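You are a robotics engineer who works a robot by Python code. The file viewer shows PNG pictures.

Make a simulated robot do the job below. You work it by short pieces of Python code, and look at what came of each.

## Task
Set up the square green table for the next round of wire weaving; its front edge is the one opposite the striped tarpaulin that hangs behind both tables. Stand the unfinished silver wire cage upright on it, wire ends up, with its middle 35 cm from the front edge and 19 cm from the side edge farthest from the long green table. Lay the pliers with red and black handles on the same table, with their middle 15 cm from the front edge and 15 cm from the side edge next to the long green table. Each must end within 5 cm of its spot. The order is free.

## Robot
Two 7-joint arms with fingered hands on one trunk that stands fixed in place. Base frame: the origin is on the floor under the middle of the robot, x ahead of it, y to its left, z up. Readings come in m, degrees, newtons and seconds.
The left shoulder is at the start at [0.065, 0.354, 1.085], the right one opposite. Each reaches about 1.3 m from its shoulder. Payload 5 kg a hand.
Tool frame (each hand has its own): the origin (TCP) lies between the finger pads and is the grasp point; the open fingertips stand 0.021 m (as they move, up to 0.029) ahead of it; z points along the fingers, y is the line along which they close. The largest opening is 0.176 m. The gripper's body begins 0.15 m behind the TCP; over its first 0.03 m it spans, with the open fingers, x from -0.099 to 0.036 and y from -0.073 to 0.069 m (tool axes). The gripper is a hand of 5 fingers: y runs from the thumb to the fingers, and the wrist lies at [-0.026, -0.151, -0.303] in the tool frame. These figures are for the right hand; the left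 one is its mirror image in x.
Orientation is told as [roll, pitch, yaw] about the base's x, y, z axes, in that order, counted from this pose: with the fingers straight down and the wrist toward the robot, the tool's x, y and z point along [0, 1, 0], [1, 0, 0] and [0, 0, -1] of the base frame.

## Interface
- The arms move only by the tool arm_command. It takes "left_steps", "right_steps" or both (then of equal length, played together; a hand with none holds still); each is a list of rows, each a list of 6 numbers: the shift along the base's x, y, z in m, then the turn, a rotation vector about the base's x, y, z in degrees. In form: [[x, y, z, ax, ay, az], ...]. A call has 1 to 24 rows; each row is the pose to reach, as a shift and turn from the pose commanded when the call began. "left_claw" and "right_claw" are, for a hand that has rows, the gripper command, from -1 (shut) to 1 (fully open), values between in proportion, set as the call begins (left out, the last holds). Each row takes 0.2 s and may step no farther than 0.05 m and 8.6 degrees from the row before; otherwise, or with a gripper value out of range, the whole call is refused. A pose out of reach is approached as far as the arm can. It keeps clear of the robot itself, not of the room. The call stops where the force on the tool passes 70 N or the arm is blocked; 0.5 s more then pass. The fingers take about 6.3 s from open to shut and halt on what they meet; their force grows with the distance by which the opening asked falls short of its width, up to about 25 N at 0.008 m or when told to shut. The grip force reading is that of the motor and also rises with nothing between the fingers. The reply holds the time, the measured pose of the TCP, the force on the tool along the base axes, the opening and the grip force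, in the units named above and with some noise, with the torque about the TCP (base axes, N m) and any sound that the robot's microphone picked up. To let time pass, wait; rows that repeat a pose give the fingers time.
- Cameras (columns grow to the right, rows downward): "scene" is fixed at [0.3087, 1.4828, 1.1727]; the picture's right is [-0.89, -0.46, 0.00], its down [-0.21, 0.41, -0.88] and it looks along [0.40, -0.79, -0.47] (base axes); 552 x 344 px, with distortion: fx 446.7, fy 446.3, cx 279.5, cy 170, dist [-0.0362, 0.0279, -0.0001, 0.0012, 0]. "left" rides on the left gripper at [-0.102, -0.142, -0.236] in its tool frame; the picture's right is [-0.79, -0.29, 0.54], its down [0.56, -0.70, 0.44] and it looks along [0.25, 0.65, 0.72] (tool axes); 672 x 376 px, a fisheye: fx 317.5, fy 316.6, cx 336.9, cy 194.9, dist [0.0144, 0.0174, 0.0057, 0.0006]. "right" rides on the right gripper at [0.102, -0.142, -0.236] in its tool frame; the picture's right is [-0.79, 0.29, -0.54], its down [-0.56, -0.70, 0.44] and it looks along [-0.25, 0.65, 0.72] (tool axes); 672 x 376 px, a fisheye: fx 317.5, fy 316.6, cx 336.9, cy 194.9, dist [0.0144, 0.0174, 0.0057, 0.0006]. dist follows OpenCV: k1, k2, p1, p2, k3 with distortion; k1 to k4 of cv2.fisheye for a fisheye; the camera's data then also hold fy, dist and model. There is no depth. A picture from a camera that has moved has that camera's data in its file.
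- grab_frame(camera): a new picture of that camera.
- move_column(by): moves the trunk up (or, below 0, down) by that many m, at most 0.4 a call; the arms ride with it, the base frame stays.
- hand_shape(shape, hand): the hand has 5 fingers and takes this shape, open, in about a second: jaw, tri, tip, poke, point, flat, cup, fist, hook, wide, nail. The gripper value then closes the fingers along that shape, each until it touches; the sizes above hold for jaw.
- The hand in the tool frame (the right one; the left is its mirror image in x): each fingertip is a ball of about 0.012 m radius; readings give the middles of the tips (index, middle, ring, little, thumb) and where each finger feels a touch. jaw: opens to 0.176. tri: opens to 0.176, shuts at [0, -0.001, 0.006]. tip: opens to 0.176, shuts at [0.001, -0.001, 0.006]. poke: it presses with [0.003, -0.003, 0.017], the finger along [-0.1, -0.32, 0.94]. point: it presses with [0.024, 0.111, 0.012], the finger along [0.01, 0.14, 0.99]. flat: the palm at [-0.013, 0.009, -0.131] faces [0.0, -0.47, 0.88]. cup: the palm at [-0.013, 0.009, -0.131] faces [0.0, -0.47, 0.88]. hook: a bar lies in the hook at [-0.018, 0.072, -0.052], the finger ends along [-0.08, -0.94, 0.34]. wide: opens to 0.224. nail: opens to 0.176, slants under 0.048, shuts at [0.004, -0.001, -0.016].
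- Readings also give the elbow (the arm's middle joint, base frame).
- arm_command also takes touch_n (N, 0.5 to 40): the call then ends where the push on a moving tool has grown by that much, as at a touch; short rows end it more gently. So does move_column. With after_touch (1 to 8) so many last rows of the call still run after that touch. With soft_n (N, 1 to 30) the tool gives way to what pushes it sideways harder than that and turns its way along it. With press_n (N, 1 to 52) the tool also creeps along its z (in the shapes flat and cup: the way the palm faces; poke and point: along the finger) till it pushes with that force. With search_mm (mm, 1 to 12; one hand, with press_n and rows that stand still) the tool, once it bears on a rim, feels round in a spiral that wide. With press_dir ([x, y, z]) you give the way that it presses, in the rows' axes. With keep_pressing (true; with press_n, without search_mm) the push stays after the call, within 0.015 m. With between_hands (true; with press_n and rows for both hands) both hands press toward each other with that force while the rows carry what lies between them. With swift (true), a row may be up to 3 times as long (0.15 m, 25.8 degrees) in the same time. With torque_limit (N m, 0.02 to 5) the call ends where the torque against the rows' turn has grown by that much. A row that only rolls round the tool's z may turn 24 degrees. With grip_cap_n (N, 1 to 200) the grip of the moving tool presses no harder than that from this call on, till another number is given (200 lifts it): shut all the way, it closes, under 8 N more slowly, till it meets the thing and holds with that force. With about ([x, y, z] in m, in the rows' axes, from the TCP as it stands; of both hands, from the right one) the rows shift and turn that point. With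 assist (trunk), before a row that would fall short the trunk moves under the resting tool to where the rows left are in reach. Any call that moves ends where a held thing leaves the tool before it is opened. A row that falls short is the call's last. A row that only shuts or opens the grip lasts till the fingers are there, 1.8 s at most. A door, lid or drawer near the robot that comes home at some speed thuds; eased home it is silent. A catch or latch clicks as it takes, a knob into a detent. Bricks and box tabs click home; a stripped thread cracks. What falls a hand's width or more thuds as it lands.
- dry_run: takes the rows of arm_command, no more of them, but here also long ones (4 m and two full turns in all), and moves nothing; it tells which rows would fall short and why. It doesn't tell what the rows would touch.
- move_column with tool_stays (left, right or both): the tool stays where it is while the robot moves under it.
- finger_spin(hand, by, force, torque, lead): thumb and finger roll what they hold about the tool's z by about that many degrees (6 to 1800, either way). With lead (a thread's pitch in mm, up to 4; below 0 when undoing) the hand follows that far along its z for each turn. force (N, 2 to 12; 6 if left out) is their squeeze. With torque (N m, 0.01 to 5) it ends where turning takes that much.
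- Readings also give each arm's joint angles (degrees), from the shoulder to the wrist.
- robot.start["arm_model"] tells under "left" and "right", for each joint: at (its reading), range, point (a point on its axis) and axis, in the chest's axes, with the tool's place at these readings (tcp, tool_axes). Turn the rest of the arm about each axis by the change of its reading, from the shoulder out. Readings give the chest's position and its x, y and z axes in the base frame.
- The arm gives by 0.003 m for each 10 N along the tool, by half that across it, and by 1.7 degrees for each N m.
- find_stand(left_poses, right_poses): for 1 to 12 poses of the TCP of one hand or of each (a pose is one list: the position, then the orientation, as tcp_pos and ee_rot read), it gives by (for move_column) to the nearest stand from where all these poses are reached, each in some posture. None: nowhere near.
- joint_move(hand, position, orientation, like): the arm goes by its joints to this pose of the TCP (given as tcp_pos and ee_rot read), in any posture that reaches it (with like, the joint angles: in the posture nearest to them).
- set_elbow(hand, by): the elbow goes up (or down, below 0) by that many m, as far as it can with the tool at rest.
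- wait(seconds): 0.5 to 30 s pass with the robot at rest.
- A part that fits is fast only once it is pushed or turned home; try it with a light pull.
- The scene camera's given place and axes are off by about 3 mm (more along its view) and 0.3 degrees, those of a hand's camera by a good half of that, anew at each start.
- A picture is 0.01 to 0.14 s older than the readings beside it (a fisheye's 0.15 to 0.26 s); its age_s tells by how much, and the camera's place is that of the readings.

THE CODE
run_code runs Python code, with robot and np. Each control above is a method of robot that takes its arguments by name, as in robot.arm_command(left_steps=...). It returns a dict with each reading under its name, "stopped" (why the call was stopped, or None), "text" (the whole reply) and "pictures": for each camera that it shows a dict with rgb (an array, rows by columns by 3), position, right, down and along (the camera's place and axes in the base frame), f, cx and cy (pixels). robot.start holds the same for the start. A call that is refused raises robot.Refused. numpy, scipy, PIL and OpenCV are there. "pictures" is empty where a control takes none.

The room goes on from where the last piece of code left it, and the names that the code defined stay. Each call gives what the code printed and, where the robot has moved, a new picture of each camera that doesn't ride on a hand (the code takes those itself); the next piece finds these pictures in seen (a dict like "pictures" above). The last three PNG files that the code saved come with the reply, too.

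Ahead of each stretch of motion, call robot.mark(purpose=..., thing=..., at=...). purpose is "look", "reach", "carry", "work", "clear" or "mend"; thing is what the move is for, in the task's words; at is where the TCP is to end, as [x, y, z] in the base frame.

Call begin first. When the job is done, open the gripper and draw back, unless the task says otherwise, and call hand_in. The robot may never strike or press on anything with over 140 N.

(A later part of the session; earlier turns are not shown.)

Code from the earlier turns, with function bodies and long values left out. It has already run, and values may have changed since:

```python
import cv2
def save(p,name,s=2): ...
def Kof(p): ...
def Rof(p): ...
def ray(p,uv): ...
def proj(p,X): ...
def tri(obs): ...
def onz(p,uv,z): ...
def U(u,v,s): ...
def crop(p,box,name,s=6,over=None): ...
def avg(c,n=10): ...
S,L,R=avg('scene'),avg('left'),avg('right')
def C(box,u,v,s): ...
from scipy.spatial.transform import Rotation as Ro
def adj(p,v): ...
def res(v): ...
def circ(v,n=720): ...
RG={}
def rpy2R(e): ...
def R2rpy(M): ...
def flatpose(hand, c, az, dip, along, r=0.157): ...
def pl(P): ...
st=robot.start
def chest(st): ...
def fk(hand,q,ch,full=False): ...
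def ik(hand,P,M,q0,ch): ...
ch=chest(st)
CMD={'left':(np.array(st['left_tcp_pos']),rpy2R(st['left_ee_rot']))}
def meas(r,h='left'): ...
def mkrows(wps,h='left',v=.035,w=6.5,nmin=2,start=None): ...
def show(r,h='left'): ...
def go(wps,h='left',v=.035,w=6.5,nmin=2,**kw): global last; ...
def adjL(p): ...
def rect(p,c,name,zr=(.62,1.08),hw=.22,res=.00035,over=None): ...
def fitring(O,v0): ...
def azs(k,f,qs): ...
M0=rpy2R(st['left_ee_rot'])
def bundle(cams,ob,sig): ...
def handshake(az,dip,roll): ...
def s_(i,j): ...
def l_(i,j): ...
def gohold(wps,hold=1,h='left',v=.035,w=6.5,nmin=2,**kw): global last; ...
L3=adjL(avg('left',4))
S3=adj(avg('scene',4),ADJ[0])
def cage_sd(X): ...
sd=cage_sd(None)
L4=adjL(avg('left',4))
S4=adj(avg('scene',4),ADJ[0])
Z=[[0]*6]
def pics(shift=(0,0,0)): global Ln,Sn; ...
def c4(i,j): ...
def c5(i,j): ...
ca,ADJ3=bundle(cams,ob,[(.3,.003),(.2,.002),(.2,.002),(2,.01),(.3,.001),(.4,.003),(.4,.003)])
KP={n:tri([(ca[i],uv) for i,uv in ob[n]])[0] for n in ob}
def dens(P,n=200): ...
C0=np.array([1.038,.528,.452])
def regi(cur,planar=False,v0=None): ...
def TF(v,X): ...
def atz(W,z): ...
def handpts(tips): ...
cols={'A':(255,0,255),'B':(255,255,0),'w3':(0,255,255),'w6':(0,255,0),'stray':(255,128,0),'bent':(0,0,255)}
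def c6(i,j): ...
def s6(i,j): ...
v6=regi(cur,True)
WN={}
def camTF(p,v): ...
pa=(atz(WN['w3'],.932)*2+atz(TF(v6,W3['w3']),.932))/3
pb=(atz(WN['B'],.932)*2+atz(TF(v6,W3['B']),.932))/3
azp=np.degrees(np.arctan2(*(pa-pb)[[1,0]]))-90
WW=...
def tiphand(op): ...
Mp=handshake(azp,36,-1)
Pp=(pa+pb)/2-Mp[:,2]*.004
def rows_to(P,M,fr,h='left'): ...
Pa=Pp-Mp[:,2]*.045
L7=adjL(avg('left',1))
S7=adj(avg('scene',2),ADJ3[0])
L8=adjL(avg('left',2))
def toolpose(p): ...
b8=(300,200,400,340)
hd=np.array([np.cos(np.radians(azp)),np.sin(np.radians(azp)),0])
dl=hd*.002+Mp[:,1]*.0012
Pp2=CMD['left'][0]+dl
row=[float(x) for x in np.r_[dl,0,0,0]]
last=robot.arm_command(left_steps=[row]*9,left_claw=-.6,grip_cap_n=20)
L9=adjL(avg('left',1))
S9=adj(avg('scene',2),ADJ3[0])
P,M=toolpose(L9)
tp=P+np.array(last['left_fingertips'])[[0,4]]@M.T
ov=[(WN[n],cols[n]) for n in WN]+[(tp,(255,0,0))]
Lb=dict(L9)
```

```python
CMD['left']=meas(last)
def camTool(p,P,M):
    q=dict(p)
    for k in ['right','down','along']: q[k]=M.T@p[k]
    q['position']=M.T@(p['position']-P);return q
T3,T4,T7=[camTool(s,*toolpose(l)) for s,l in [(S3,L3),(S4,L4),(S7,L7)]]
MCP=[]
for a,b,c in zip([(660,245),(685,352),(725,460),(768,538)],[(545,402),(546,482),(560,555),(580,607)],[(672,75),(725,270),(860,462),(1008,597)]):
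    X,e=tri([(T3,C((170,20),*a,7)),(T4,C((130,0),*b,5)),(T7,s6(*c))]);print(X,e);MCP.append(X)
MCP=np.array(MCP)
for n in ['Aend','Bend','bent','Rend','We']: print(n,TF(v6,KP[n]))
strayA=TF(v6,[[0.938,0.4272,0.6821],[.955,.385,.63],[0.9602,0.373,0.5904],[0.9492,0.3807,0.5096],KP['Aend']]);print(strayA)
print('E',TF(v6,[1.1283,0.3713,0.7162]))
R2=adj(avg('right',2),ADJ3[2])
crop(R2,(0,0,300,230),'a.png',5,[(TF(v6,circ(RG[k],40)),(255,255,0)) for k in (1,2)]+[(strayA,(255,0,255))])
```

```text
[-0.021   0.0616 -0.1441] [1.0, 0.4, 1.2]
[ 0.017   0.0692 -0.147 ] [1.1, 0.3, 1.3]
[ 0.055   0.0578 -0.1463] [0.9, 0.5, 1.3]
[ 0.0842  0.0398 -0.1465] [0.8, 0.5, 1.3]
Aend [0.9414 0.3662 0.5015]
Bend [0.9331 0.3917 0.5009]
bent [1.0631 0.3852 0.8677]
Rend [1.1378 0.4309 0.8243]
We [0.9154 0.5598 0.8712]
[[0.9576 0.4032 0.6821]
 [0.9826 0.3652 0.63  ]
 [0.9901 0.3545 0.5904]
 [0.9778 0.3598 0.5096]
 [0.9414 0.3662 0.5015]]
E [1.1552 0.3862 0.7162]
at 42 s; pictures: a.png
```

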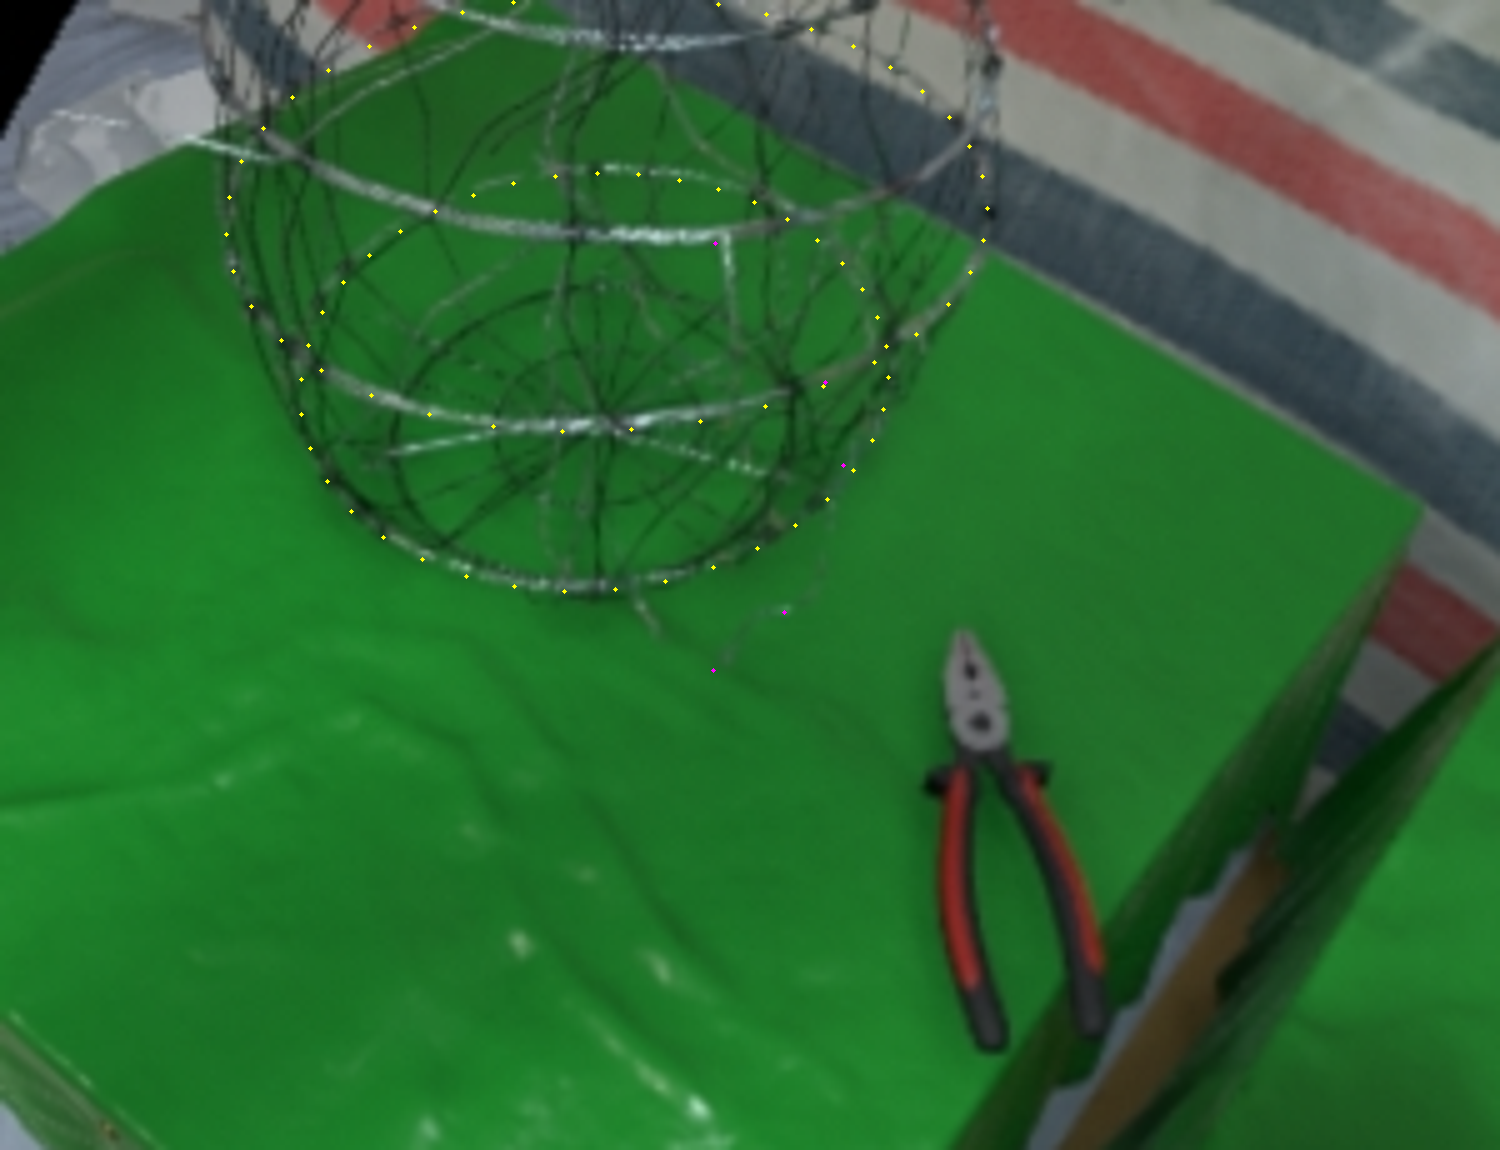

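```python
def pushM(ft,az=5,tilt=13,dip=45):
    a,t,d=np.radians([az,tilt,dip]);u=np.array([np.cos(a),np.sin(a),0]);p=np.array([-np.sin(a),np.cos(a),0])
    b=p*np.cos(t)+np.array([0,0,np.sin(t)]);up=np.cross(u,b);f=u*np.cos(d)-up*np.sin(d);n=-b
    ft=np.array(ft)/np.linalg.norm(ft);nt=np.array([0,-ft[2],ft[1]])
    return np.c_[f,n,np.cross(f,n)]@np.c_[ft,nt,np.cross(ft,nt)].T,f,b,p
Mu,f_,b_,p_=pushM([0,.75,.66])
tipF=np.array([.017,.186,-.04])
Pu=np.array([1.06,.33,.492])-Mu@tipF;print('pre-push TCP',Pu,R2rpy(Mu))
Psw=Pu-f_*.2+[0,.06,0];print('switch',Psw,'tip',Psw+Mu@tipF,'wrist',Psw+Mu@[.026,-.151,-.303],'cam',Psw+Mu@[-.102,-.142,-.236],'thumb',Psw+Mu@[0,-.1,0])
P0_,M0_=CMD['left']
Pr=P0_-M0_[:,2]*.07+[-.015,0,-.008]
wps=[(Pr,M0_),(np.array([.89,.50,.95]),Ro.from_rotvec(.2*Ro.from_matrix(Mu@M0_.T).as_rotvec()).as_matrix()@M0_),(Psw,Mu)]
rows=mkrows(wps);print(len(rows),robot.dry_run(left_steps=mkrows(wps+[(Pu,Mu),(Pu+p_*.17,Mu)],v=.06,w=12))['text'])
hp,hr=tiphand(.08);allw=np.vstack([dens(w,40) for w in WW.values()]+[dens(strayA,30)])
for row in rows:
    X=P0_+row[:3]+hp@(Ro.from_rotvec(row[3:],degrees=True).as_matrix()@M0_).T
    print(np.round(P0_+row[:3],3),round((np.linalg.norm(X[:,None]-allw[None],axis=2)-hr[:,None]).min(),3),round((sd(X)-hr).min(),3))
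q=np.array(last['left_joint angles'])
for P,M in wps+[(Pu,Mu),(Pu+p_*.17,Mu)]:
    q,e=ik('left',P,M,q,ch);print(q.round(),round(e,4),fk('left',q,ch,True)[2][[3,5]].round(2).tolist())
```

```text
pre-push TCP [1.007  0.155  0.5473] [-47.8318  21.6306  60.1767]
switch [0.8689 0.171  0.6851] tip [0.9219 0.346  0.6298] wrist [0.6229 0.2285 0.9119] cam [0.7538 0.1843 0.955 ] thumb [0.8227 0.0904 0.722 ]
18 every row is in reach
left fingertips at the last pose, as now bent (base frame): [[1.01, 0.347, 0.531], [0.932, 0.372, 0.594], [0.902, 0.379, 0.585], [0.881, 0.386, 0.578], [0.98, 0.296, 0.556]]
[0.996 0.509 0.943] 0.009 0.059
[0.968 0.519 0.957] 0.018 0.083
[0.939 0.525 0.967] 0.036 0.103
[0.911 0.51  0.957] 0.058 0.1
[0.89  0.493 0.945] 0.056 0.097
[0.888 0.468 0.924] 0.052 0.081
[0.886 0.442 0.903] 0.055 0.072
[0.885 0.416 0.882] 0.064 0.07
[0.883 0.39  0.862] 0.077 0.071
[0.881 0.364 0.841] 0.095 0.078
[0.88  0.339 0.82 ] 0.115 0.086
[0.878 0.313 0.799] 0.112 0.095
[0.876 0.287 0.779] 0.109 0.105
[0.875 0.261 0.758] 0.112 0.115
[0.873 0.235 0.737] 0.118 0.125
[0.871 0.21  0.716] 0.127 0.135
[0.87  0.184 0.695] 0.138 0.147
[0.869 0.171 0.685] 0.145 0.154
[ 51.  33.  -9. 112.  10. -91.  96.] 0.0 [[0.37, 0.62, 0.78], [0.65, 0.49, 1.13]]
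[ 47.  32.  -6. 119.  14. -97.  97.] 0.0 [[0.35, 0.62, 0.76], [0.6, 0.48, 1.13]]
[ 36.  12. -25. 112.   1. -91. 112.] 0.0 [[0.3, 0.44, 0.65], [0.62, 0.23, 0.91]]
[ 42.   7. -27.  82.  -0. -68. 112.] 0.0 [[0.35, 0.4, 0.68], [0.76, 0.21, 0.77]]
[ 38.  19. -20.  87.  12. -65. 105.] 0.0 [[0.31, 0.51, 0.68], [0.75, 0.38, 0.77]]
at 42 s; pictures: scene
```

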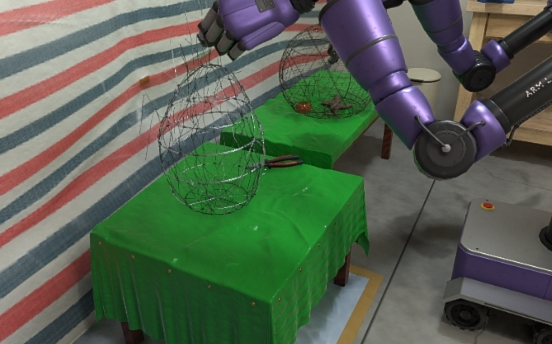

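```python
Psw=np.array([.87,.168,.683])
robot.mark(purpose='mend',thing='unfinished silver wire cage',at=[float(x) for x in Pu])
last=robot.arm_command(left_steps=Z,left_claw=2*.08/.176-1);print(last['left_width'],last['left_fingertips'],last.get('left_touch'),last['t'],last['stopped'])
if last['left_width']>.072:
    wps[-1]=(Psw,Mu)
    r=go(wps)
    if r['stopped'] is None and np.linalg.norm(meas(r)[0]-Psw)<.01:
        last=robot.hand_shape(shape='flat',hand='left');show(last)
S10=adj(avg('scene',2),ADJ3[0]);R3=adj(avg('right',1),ADJ3[2])
ov=[(TF(v6,circ(RG[k],40)),(255,255,0)) for k in (0,1,2)]
crop(S10,(130,0,430,230),'a.png',5,ov);crop(R3,(0,0,450,376),'b.png',3,ov)
```

```text
0.0814 [[0.0, 0.0533, 0.007], [0.0144, -0.0063, -0.0824], [0.0447, -0.012, -0.0969], [0.0623, -0.0144, -0.1085], [0.0001, -0.0541, 0.0048]] None 43.2 None
t: 47.3
left_tcp_pos: [0.8696, 0.1658, 0.683]
left_ee_rot: [-47.7, 21.5, 60.5]
left_contact_force: [-0.9, 0.3, -0.6]
left_moment: [-0.02, 0.02, -0.03]
left_width: 0.0814
left_grip_force: 0.1
left_shape: tip
left_fingertips: [[0.0001, 0.0523, 0.0065], [0.0144, -0.0063, -0.0824], [0.0447, -0.012, -0.0969], [0.0623, -0.0144, -0.1085], [0.0001, -0.0541, 0.0048]]
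left_joint angles: [35.1, 11.5, -25.6, 114.2, -0.1, -91.9, 112.5]
left_elbow: [0.301, 0.4395, 0.6493]
left joints allow a turn about the tool's z of: [360.0, -40.0]
trunk travel left (down, up): [-0.245, 0.556]
chest position: [0.0613, 0.0007, 1.0864]
chest axes: [[0.9807, 0.0, -0.1953], [0.0, 1.0, -0.0001], [0.1953, 0.0001, 0.9807]]
stopped None
t: 48.2
left_tcp_pos: [0.8692, 0.1675, 0.6834]
left_ee_rot: [-47.9, 21.2, 60.7]
left_contact_force: [-0.7, 1.2, 1.4]
left_moment: [0.09, -0.04, 0.06]
left_width: 0.1679
left_grip_force: 0.0
left_shape: flat
left_fingertips: [[-0.0191, 0.1603, -0.0341], [0.0194, 0.1834, -0.031], [0.0563, 0.1625, -0.0324], [0.0979, 0.1179, -0.0505], [-0.0803, 0.0951, -0.0826]]
left_joint angles: [35.0, 11.5, -25.8, 114.3, -0.6, -91.9, 112.6]
left_elbow: [0.301, 0.4395, 0.6493]
trunk travel left (down, up): [-0.245, 0.556]
chest position: [0.0612, 0.0007, 1.0864]
chest axes: [[0.9808, 0.0, -0.1952], [0.0, 1.0, -0.0001], [0.1952, 0.0001, 0.9808]]
stopped None
at 48 s; pictures: scene, a.png, b.png
```

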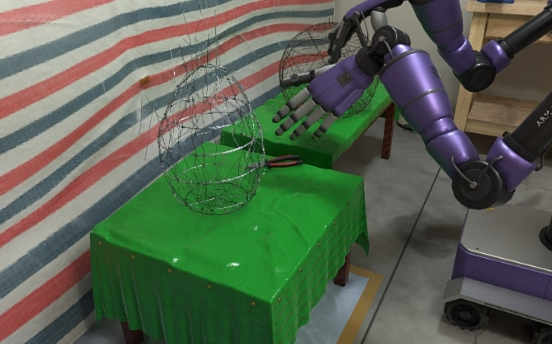

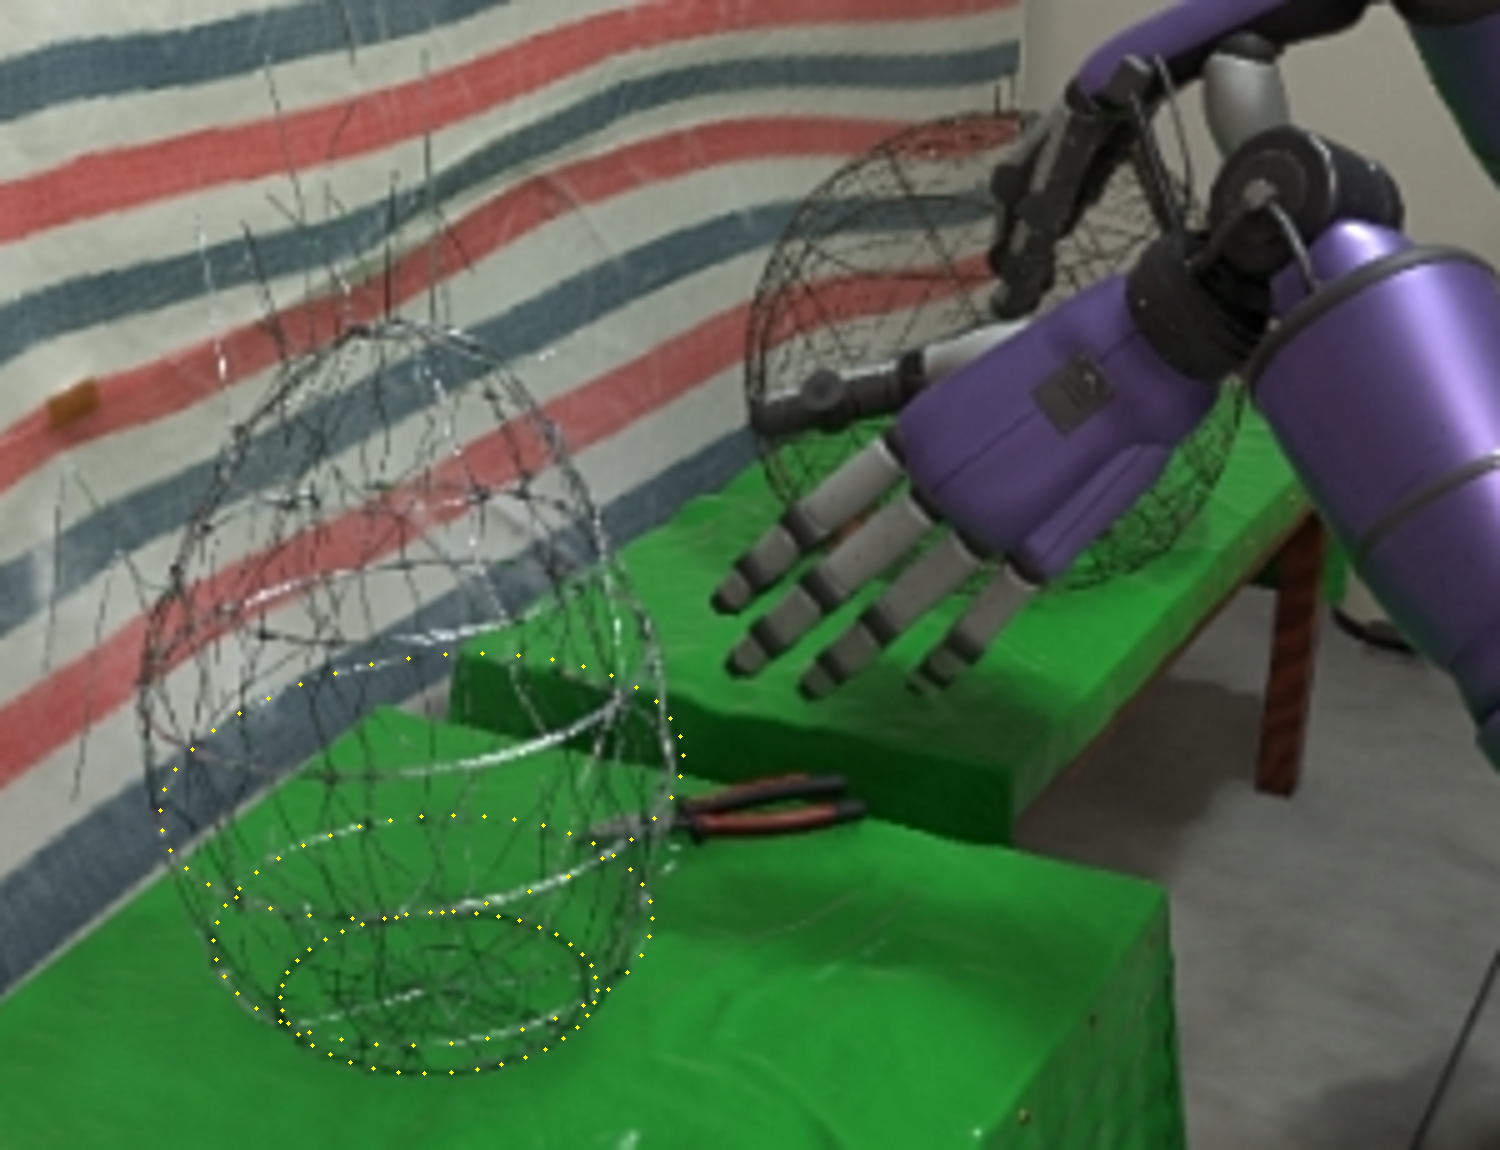

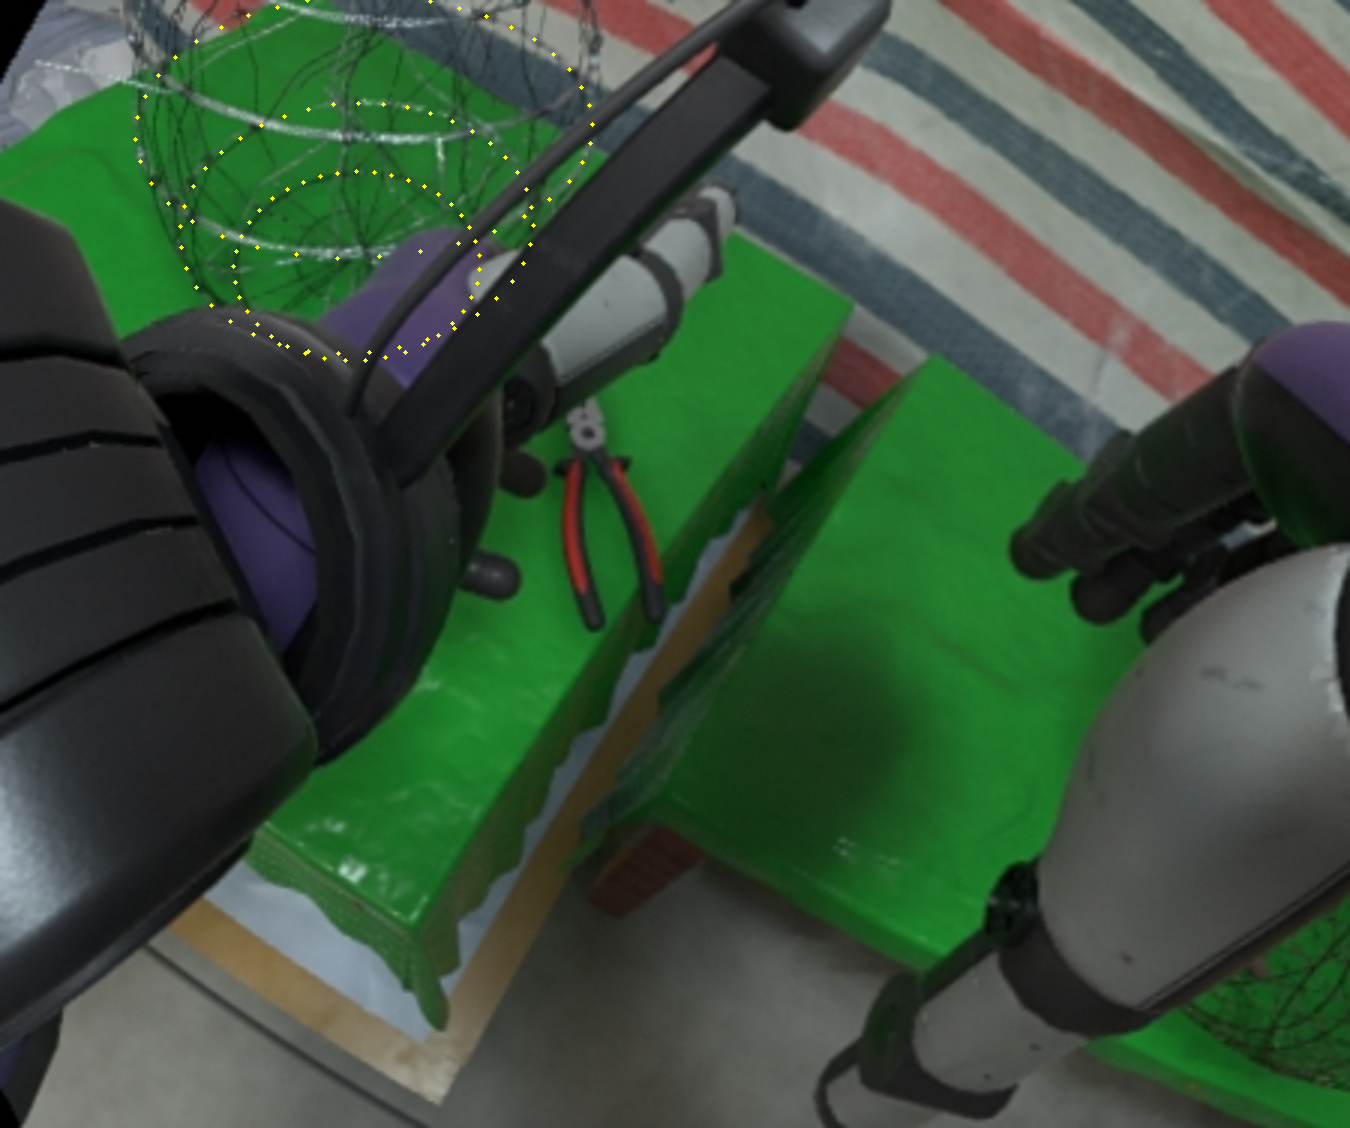

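```python
tipsF=np.array(last['left_fingertips'])
Mu,f_,b_,p_=pushM([0,.72,.69],az=4,tilt=12,dip=43)
cc=TF(v6,C0);print(cc)
def flatpts():
    X=np.vstack([dens([MCP[i],tipsF[i]],20) for i in range(4)]+[dens([(-.02,-.06,-.18),tipsF[4]],20)]);return X,np.tile(np.linspace(.018,.012,20),5)
hp,hr=flatpts()
ring1=TF(v6,circ(RG[1]));ring2=TF(v6,circ(RG[2]));ring3=TF(v6,circ(RG[3]));sA=dens(strayA,60)
Pc=np.array([1.058,.379,.492])-Mu@tipsF[1]
print(Pc+tipsF@Mu.T)
for s in (-.05,-.03,-.02,-.01,0):
    X=Pc+p_*s+hp@Mu.T
    print(s,[(np.linalg.norm(X[:,None]-w[None],axis=2).min(1)-hr).reshape(5,20).min(1).round(3) for w in (ring1,ring2,ring3,sA)])
Pu=Pc-p_*.04+[0,0,.02]
print(Pu,CMD['left'][0])
for row in mkrows([(Pu,Mu)],v=.025):
    X=CMD['left'][0]+row[:3]+hp@(Ro.from_rotvec(row[3:],degrees=True).as_matrix()@CMD['left'][1]).T
    print([float((np.linalg.norm(X[:,None]-w[None],axis=2).min(1)-hr).min().round(3)) for w in (ring1,ring2,ring3,sA)],(X[:,2]-hr).min().round(3))
```

```text
[1.0356 0.5218 0.452 ]
[[1.072  0.358  0.5292]
 [1.058  0.379  0.492 ]
 [1.0219 0.3666 0.4735]
 [0.9621 0.345  0.4699]
 [1.0569 0.3262 0.6247]]
-0.05 [array([0.075, 0.049, 0.064, 0.096, 0.152]), array([0.059, 0.06 , 0.087, 0.116, 0.08 ]), array([0.096, 0.109, 0.138, 0.166, 0.11 ]), array([0.045, 0.024, 0.035, 0.059, 0.093])]
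-0.03 [array([0.056, 0.029, 0.045, 0.079, 0.139]), array([0.04 , 0.044, 0.072, 0.102, 0.06 ]), array([0.08 , 0.095, 0.126, 0.154, 0.093]), array([0.025, 0.004, 0.015, 0.04 , 0.076])]
-0.02 [array([0.047, 0.019, 0.036, 0.07 , 0.133]), array([0.031, 0.036, 0.065, 0.095, 0.05 ]), array([0.072, 0.089, 0.121, 0.149, 0.084]), array([ 0.016, -0.006,  0.005,  0.03 ,  0.067])]
-0.01 [array([0.038, 0.009, 0.027, 0.061, 0.127]), array([0.021, 0.028, 0.058, 0.088, 0.041]), array([0.065, 0.084, 0.115, 0.143, 0.076]), array([ 0.006, -0.014, -0.004,  0.02 ,  0.058])]
0 [array([ 0.029, -0.001,  0.017,  0.053,  0.123]), array([0.012, 0.021, 0.051, 0.081, 0.031]), array([0.058, 0.079, 0.11 , 0.138, 0.068]), array([-0.003, -0.005, -0.014,  0.011,  0.05 ])]
[1.0045 0.1701 0.5689] [0.87  0.168 0.683]
[0.124, 0.045, 0.079, 0.046] 0.584
[0.108, 0.039, 0.078, 0.031] 0.57
[0.092, 0.038, 0.078, 0.017] 0.556
[0.078, 0.038, 0.078, 0.006] 0.542
[0.065, 0.039, 0.078, 0.005] 0.528
[0.053, 0.04, 0.078, 0.007] 0.513
[0.044, 0.041, 0.079, 0.01] 0.499
[0.039, 0.043, 0.079, 0.013] 0.485
[0.039, 0.044, 0.08, 0.014] 0.478
at 48 s; pictures: none, as the robot has not moved
```

```python
Mu,f_,b_,p_=pushM([0,.72,.69],az=3,tilt=12,dip=51)
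Pc=np.array([1.056,.379,.493])-Mu@tipsF[1];print(Pc+tipsF@Mu.T)
pd=np.array([-.085,.996,0])
Pu=Pc-pd*.05+[0,0,.024]
Pmid=(CMD['left'][0]+Pu)/2+[0,-.012,0];Mmid=Ro.from_rotvec(.5*Ro.from_matrix(Mu@CMD['left'][1].T).as_rotvec()).as_matrix()@CMD['left'][1]
wps=[(Pmid,Mmid),(Pu,Mu),(Pc-pd*.03+[0,0,.012],Mu)]
mins=[]
for row in mkrows(wps,v=.022):
    X=CMD['left'][0]+row[:3]+hp@(Ro.from_rotvec(row[3:],degrees=True).as_matrix()@CMD['left'][1]).T
    mins.append([float((np.linalg.norm(X[:,None]-w[None],axis=2).min(1)-hr).min().round(3)) for w in (ring1,ring2,sA)]+[(X[:,2]-hr).min().round(3)])
mins=np.array(mins);print(mins.min(0))
d=robot.dry_run(left_steps=mkrows(wps+[(Pc+pd*.125,Mu)]))['text'];print(d)
if d.startswith('every') and mins[:,:3].min()>0 and mins[:,3].min()>.475:
    robot.mark(purpose='reach',thing='unfinished silver wire cage',at=[float(x) for x in wps[-1][0]])
    r=go(wps,v=.022)
    if r['stopped'] is None:
        robot.mark(purpose='work',thing='unfinished silver wire cage',at=[float(x) for x in Pc+pd*.121])
        r=gohold([(Pc-pd*.005,Mu),(Pc+pd*.016,Mu)],v=.005,touch_n=10)
def cagepic(shift):
    global Sn,Ln
    Sn=adj(avg('scene',3),ADJ3[0]);Ln=adjL(avg('left',1))
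    ov=[(TF(v6,circ(RG[k],40))+shift,(255,255,0)) for k in (0,1,3)]+[(TF(v6,[[1.0315,.5286,.87]])+shift,(255,0,255))]
    crop(Sn,(90,0,370,270),'a.png',5,ov);crop(Ln,(0,0,672,376),'b.png',2,ov)
cagepic(pd*.016)
```

```text
[[1.0752 0.3585 0.5282]
 [1.056  0.379  0.493 ]
 [1.0178 0.3661 0.4797]
 [0.9585 0.3437 0.4844]
 [1.0736 0.3274 0.625 ]]
[0.028 0.031 0.007 0.48 ]
every row is in reach
left fingertips at the last pose, as now bent (base frame): [[1.064, 0.482, 0.528], [1.045, 0.503, 0.494], [1.006, 0.491, 0.48], [0.947, 0.468, 0.485], [1.062, 0.451, 0.625]]
t: 50.9
left_tcp_pos: [1.0116, 0.1798, 0.5695]
left_ee_rot: [-42.7, 24.2, 62.9]
left_contact_force: [0.7, -1.0, -0.2]
left_moment: [0.02, 0.01, 0.04]
left_width: 0.1679
left_grip_force: 0.2
left_shape: flat
left_fingertips: [[-0.0209, 0.1678, -0.0428], [0.0186, 0.1861, -0.0342], [0.0573, 0.1707, -0.0418], [0.0953, 0.1318, -0.0628], [-0.0696, 0.0987, -0.0821]]
left_joint angles: [47.6, 13.8, -33.0, 84.0, 9.2, -75.7, 116.5]
left_elbow: [0.3867, 0.4564, 0.7092]
left joints allow a turn about the tool's z of: [180.0, -110.0]
trunk travel left (down, up): [-0.245, 0.556]
chest position: [0.0612, 0.0006, 1.0869]
chest axes: [[0.9808, 0.0, -0.1949], [0.0, 1.0, 0.0], [0.1949, 0.0, 0.9808]]
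stopped None
t: 53.5
left_tcp_pos: [1.0084, 0.2239, 0.5579]
left_ee_rot: [-42.5, 24.2, 63.0]
left_contact_force: [0.2, -1.4, -1.1]
left_moment: [-0.22, 0.03, -0.04]
left_width: 0.1679
left_grip_force: 0.1
left_shape: flat
left_fingertips: [[-0.0209, 0.1678, -0.0428], [0.0186, 0.1861, -0.0342], [0.0583, 0.1715, -0.0414], [0.0953, 0.1318, -0.0628], [-0.0696, 0.0987, -0.0821]]
left_touch: [-, [0.0172, 0.1733, -0.0683], -, -, -]
left_joint angles: [46.0, 17.1, -31.5, 84.8, 11.6, -73.7, 114.9]
left_elbow: [0.3726, 0.4859, 0.7095]
left joints allow a turn about the tool's z of: [170.0, -110.0]
trunk travel left (down, up): [-0.245, 0.556]
chest position: [0.0614, 0.0006, 1.0866]
chest axes: [[0.9807, 0.0, -0.1953], [0.0, 1.0, 0.0], [0.1953, 0.0, 0.9807]]
stopped None
at 54 s; pictures: scene, a.png, b.png
```

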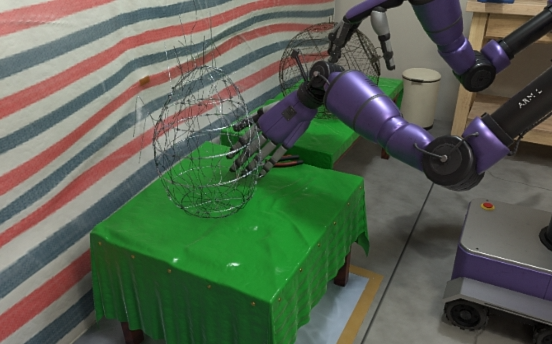

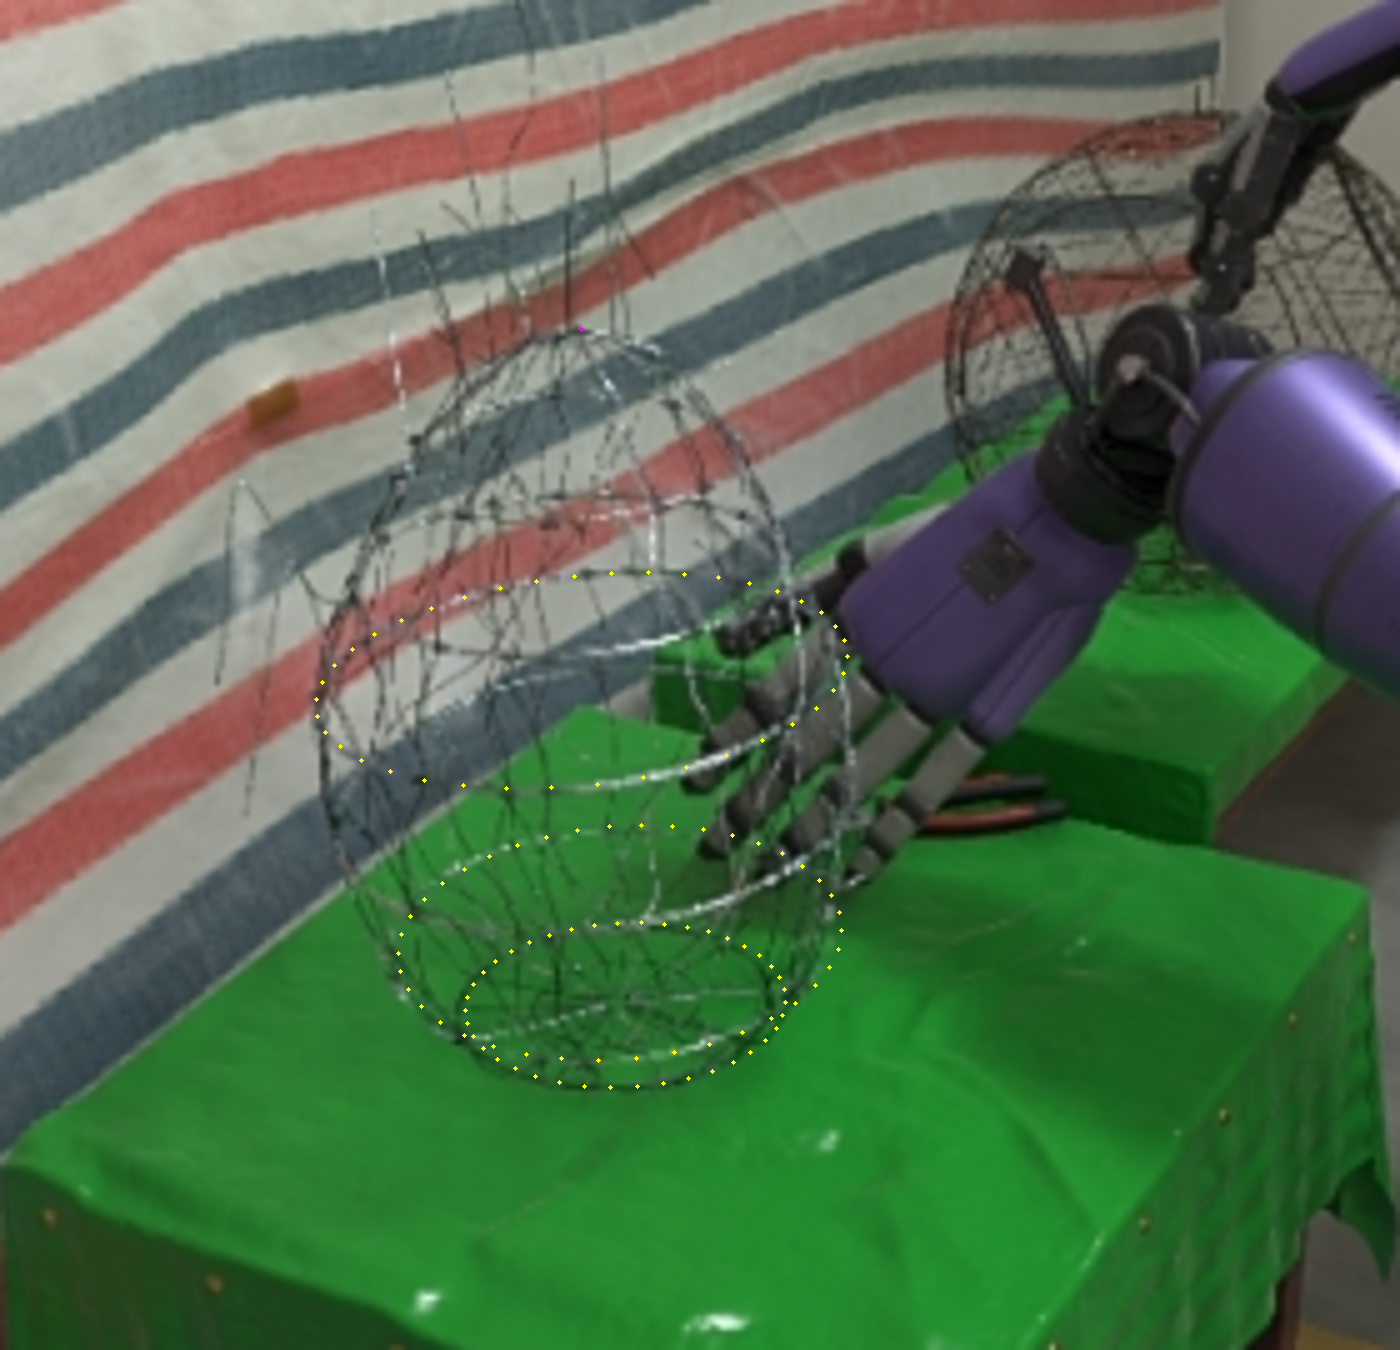

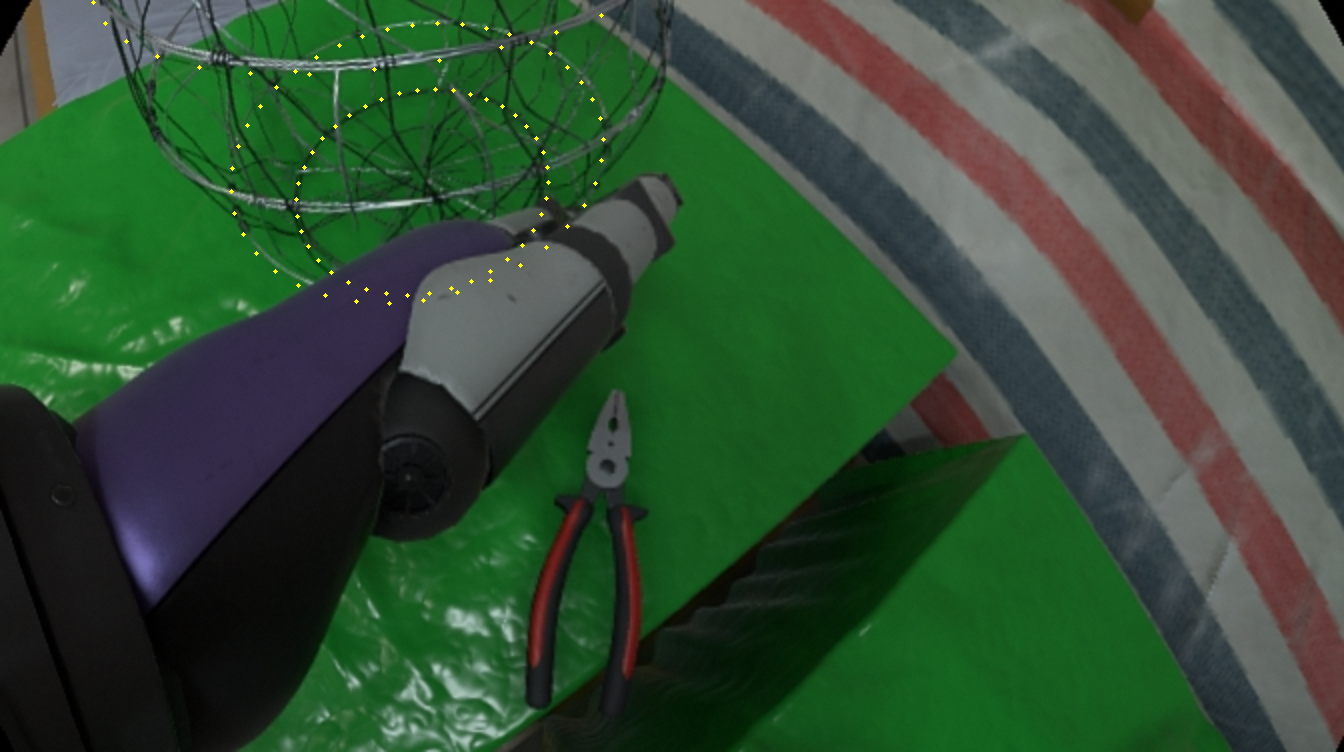

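```python
Lp1=Ln
r=go([(Pc+pd*.051,Mu)],v=.005,touch_n=8)
cagepic(pd*.054)
```

```text
t: 55.6
left_tcp_pos: [1.0051, 0.2598, 0.5575]
left_ee_rot: [-42.6, 24.2, 62.9]
left_contact_force: [0.3, -1.7, -0.2]
left_moment: [-0.17, 0.01, -0.04]
left_width: 0.1679
left_grip_force: 0.1
left_shape: flat
left_fingertips: [[-0.0209, 0.1678, -0.0428], [0.0186, 0.1861, -0.0342], [0.0583, 0.1715, -0.0414], [0.0953, 0.1318, -0.0628], [-0.0696, 0.0987, -0.0821]]
left_touch: [-, [0.0165, 0.1737, -0.0683], -, -, -]
left_joint angles: [44.9, 19.5, -29.6, 86.0, 13.6, -73.1, 113.0]
left_elbow: [0.3608, 0.5029, 0.7076]
left joints allow a turn about the tool's z of: [170.0, -110.0]
trunk travel left (down, up): [-0.245, 0.556]
chest position: [0.0614, 0.0006, 1.0866]
chest axes: [[0.9808, 0.0, -0.1952], [0.0, 1.0, 0.0], [0.1952, 0.0, 0.9808]]
stopped None
at 56 s; pictures: scene, a.png, b.png
```

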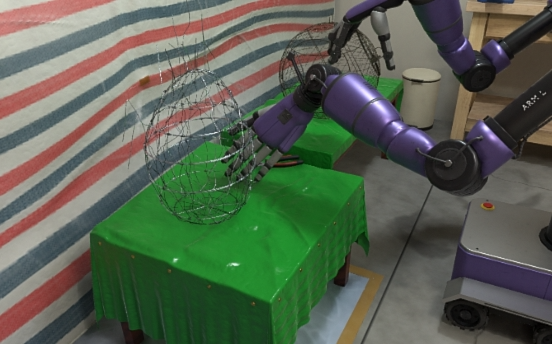

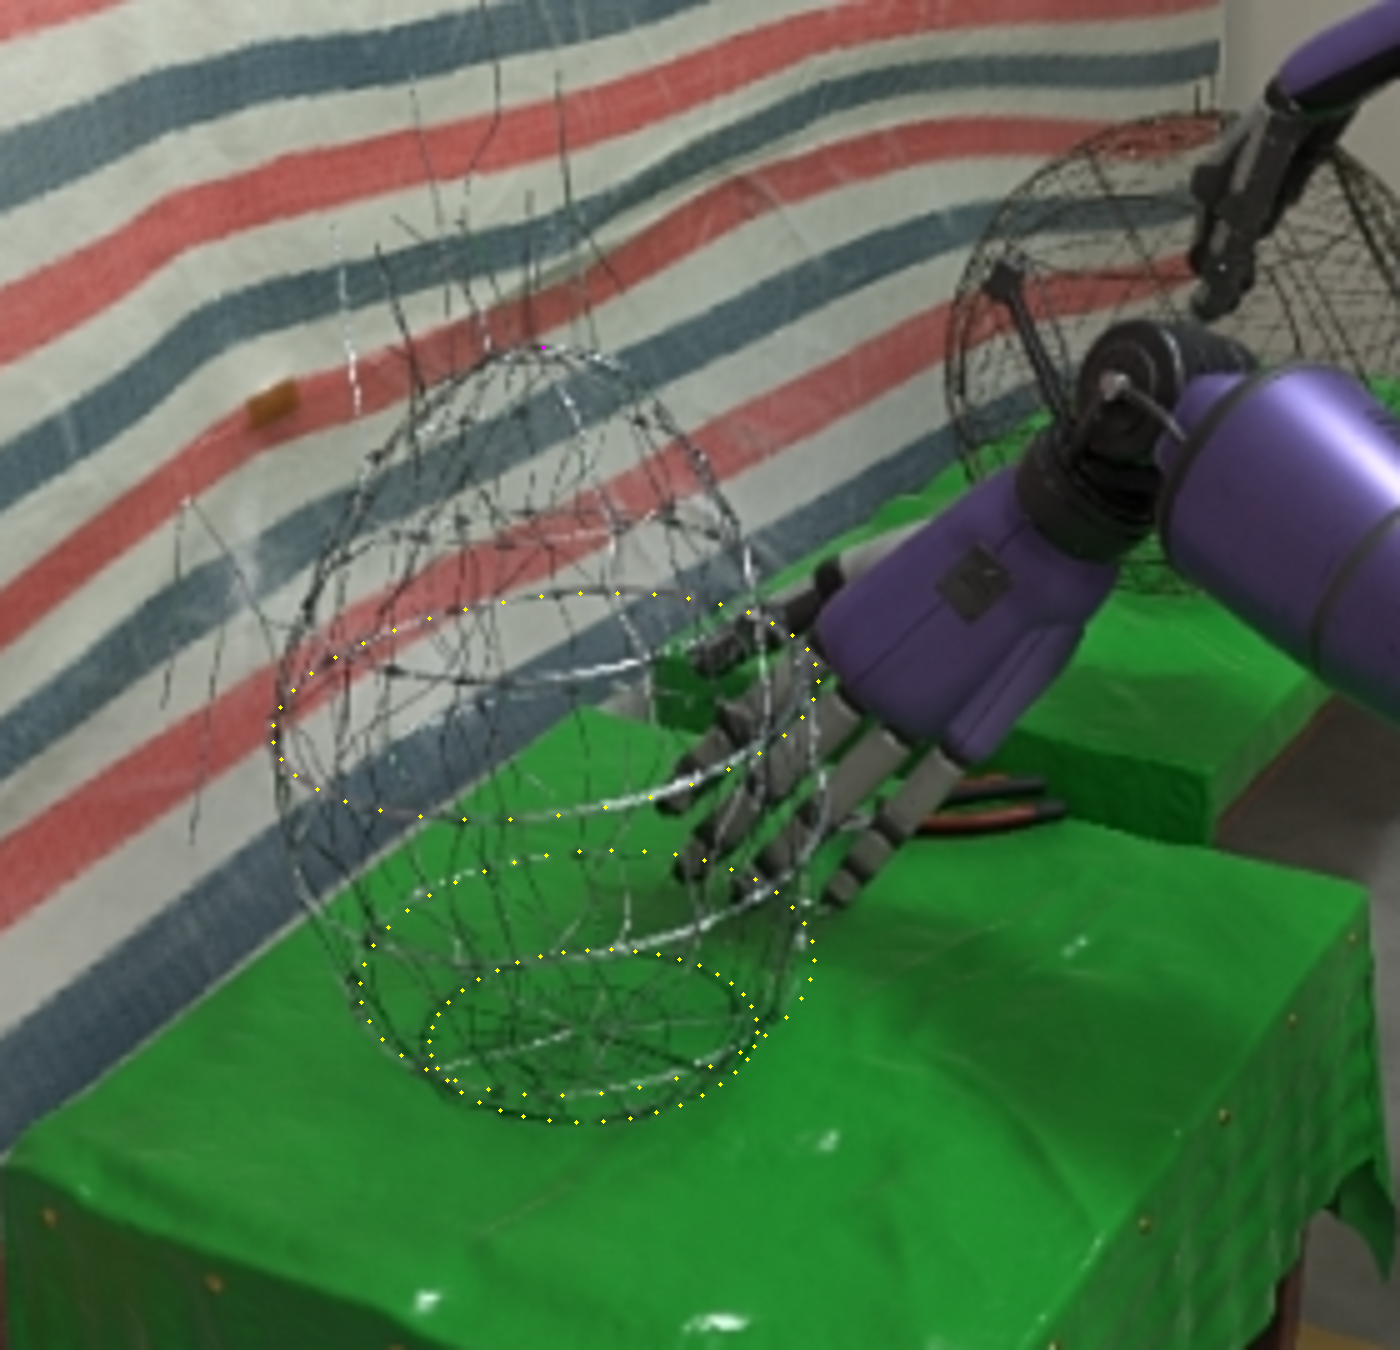

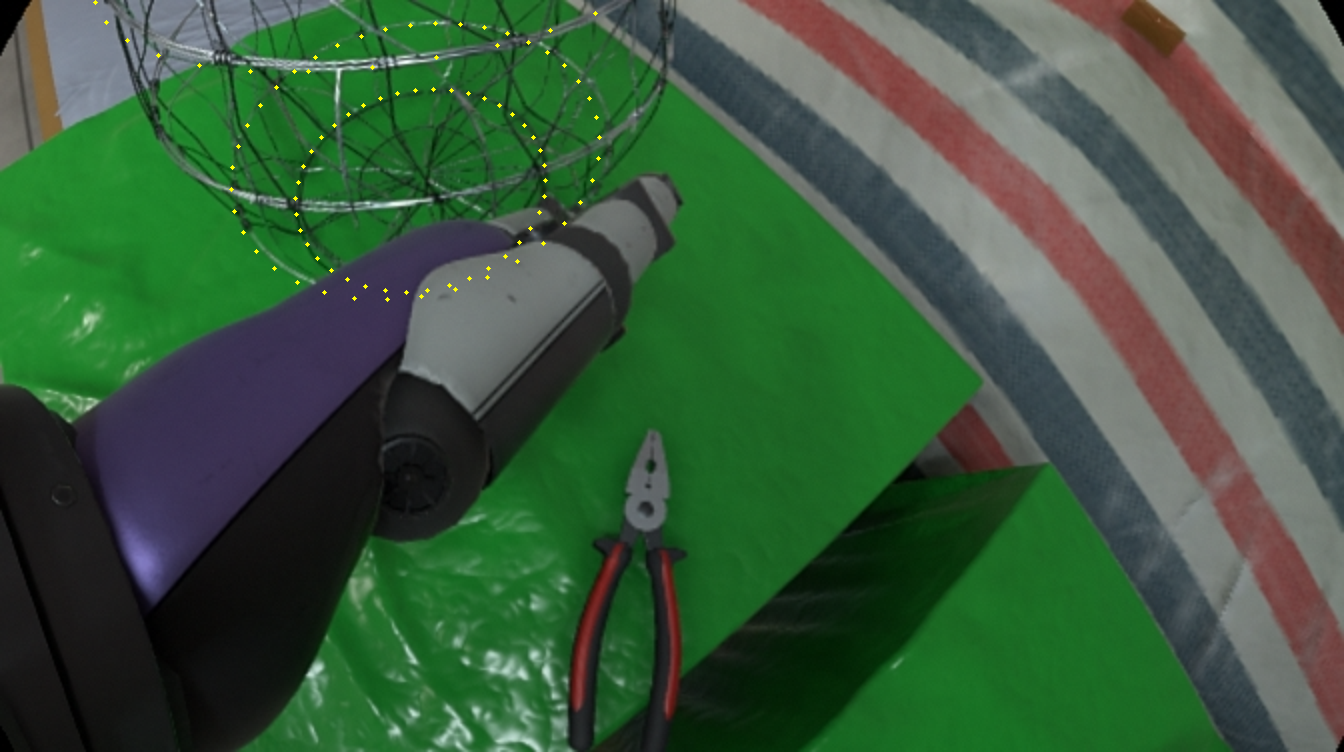

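```python
Lp2=Ln
def roi_shift(a,b):
    g=lambda p:(lambda x:x-cv2.GaussianBlur(x,(0,0),3))(cv2.cvtColor(p['rgb'],cv2.COLOR_RGB2GRAY).astype(np.float32))
    A,B=g(a),g(b);m=cv2.matchTemplate(B[0:125,80:320],A[15:105,100:300],cv2.TM_CCOEFF_NORMED);j=np.unravel_index(m.argmax(),m.shape);return j[1]-20,j[0]-15,float(m.max())
print(roi_shift(Lp1,Lp2))
r=go([(Pc+pd*.080,Mu)],v=.005,touch_n=8)
Lp3=adjL(avg('left',1));sft=roi_shift(Lp2,Lp3);print(sft)
if r['stopped'] is None and abs(sft[0])<=4 and abs(sft[1])<=4 and sft[2]>.45:
    r=gohold([(Pc+pd*.110,Mu)],v=.005,touch_n=8)
cagepic(pd*.114)
```

```text
(np.int64(1), np.int64(0), 0.7631715536117554)
t: 57.5
left_tcp_pos: [1.0016, 0.289, 0.5575]
left_ee_rot: [-42.6, 24.1, 62.9]
left_contact_force: [-0.1, -2.1, -0.1]
left_moment: [-0.14, 0.04, -0.01]
left_width: 0.1679
left_grip_force: 0.0
left_shape: flat
left_fingertips: [[-0.0209, 0.1678, -0.0428], [0.0176, 0.184, -0.0319], [0.0583, 0.1715, -0.0414], [0.0953, 0.1318, -0.0628], [-0.0696, 0.0987, -0.0821]]
left_touch: [-, [0.0141, 0.1728, -0.0646], -, -, -]
left_joint angles: [44.3, 21.8, -28.7, 86.7, 15.5, -72.4, 111.9]
left_elbow: [0.3519, 0.5234, 0.7099]
left joints allow a turn about the tool's z of: [160.0, -110.0]
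trunk travel left (down, up): [-0.245, 0.556]
chest position: [0.0614, 0.0007, 1.0864]
chest axes: [[0.9807, 0.0, -0.1954], [0.0, 1.0, -0.0001], [0.1954, 0.0001, 0.9807]]
stopped None
(np.int64(1), np.int64(0), 0.5907669067382812)
t: 59.5
left_tcp_pos: [1.0, 0.319, 0.5588]
left_ee_rot: [-42.7, 24.0, 62.9]
left_contact_force: [0.1, -0.8, -0.9]
left_moment: [-0.16, 0.02, -0.06]
left_width: 0.1679
left_grip_force: 0.2
left_shape: flat
left_fingertips: [[-0.0209, 0.1678, -0.0428], [0.0188, 0.1849, -0.0342], [0.0583, 0.1715, -0.0414], [0.0953, 0.1318, -0.0628], [-0.0696, 0.0987, -0.0821]]
left_touch: [-, [0.0206, 0.1883, -0.0494], -, -, -]
left_joint angles: [43.4, 23.7, -27.1, 87.1, 17.3, -71.6, 110.2]
left_elbow: [0.3437, 0.5379, 0.7121]
left joints allow a turn about the tool's z of: [160.0, -110.0]
trunk travel left (down, up): [-0.245, 0.556]
chest position: [0.0613, 0.0007, 1.0864]
chest axes: [[0.9807, 0.0, -0.1953], [0.0, 1.0, -0.0001], [0.1953, 0.0001, 0.9807]]
stopped None
at 60 s; pictures: scene, a.png, b.png
```

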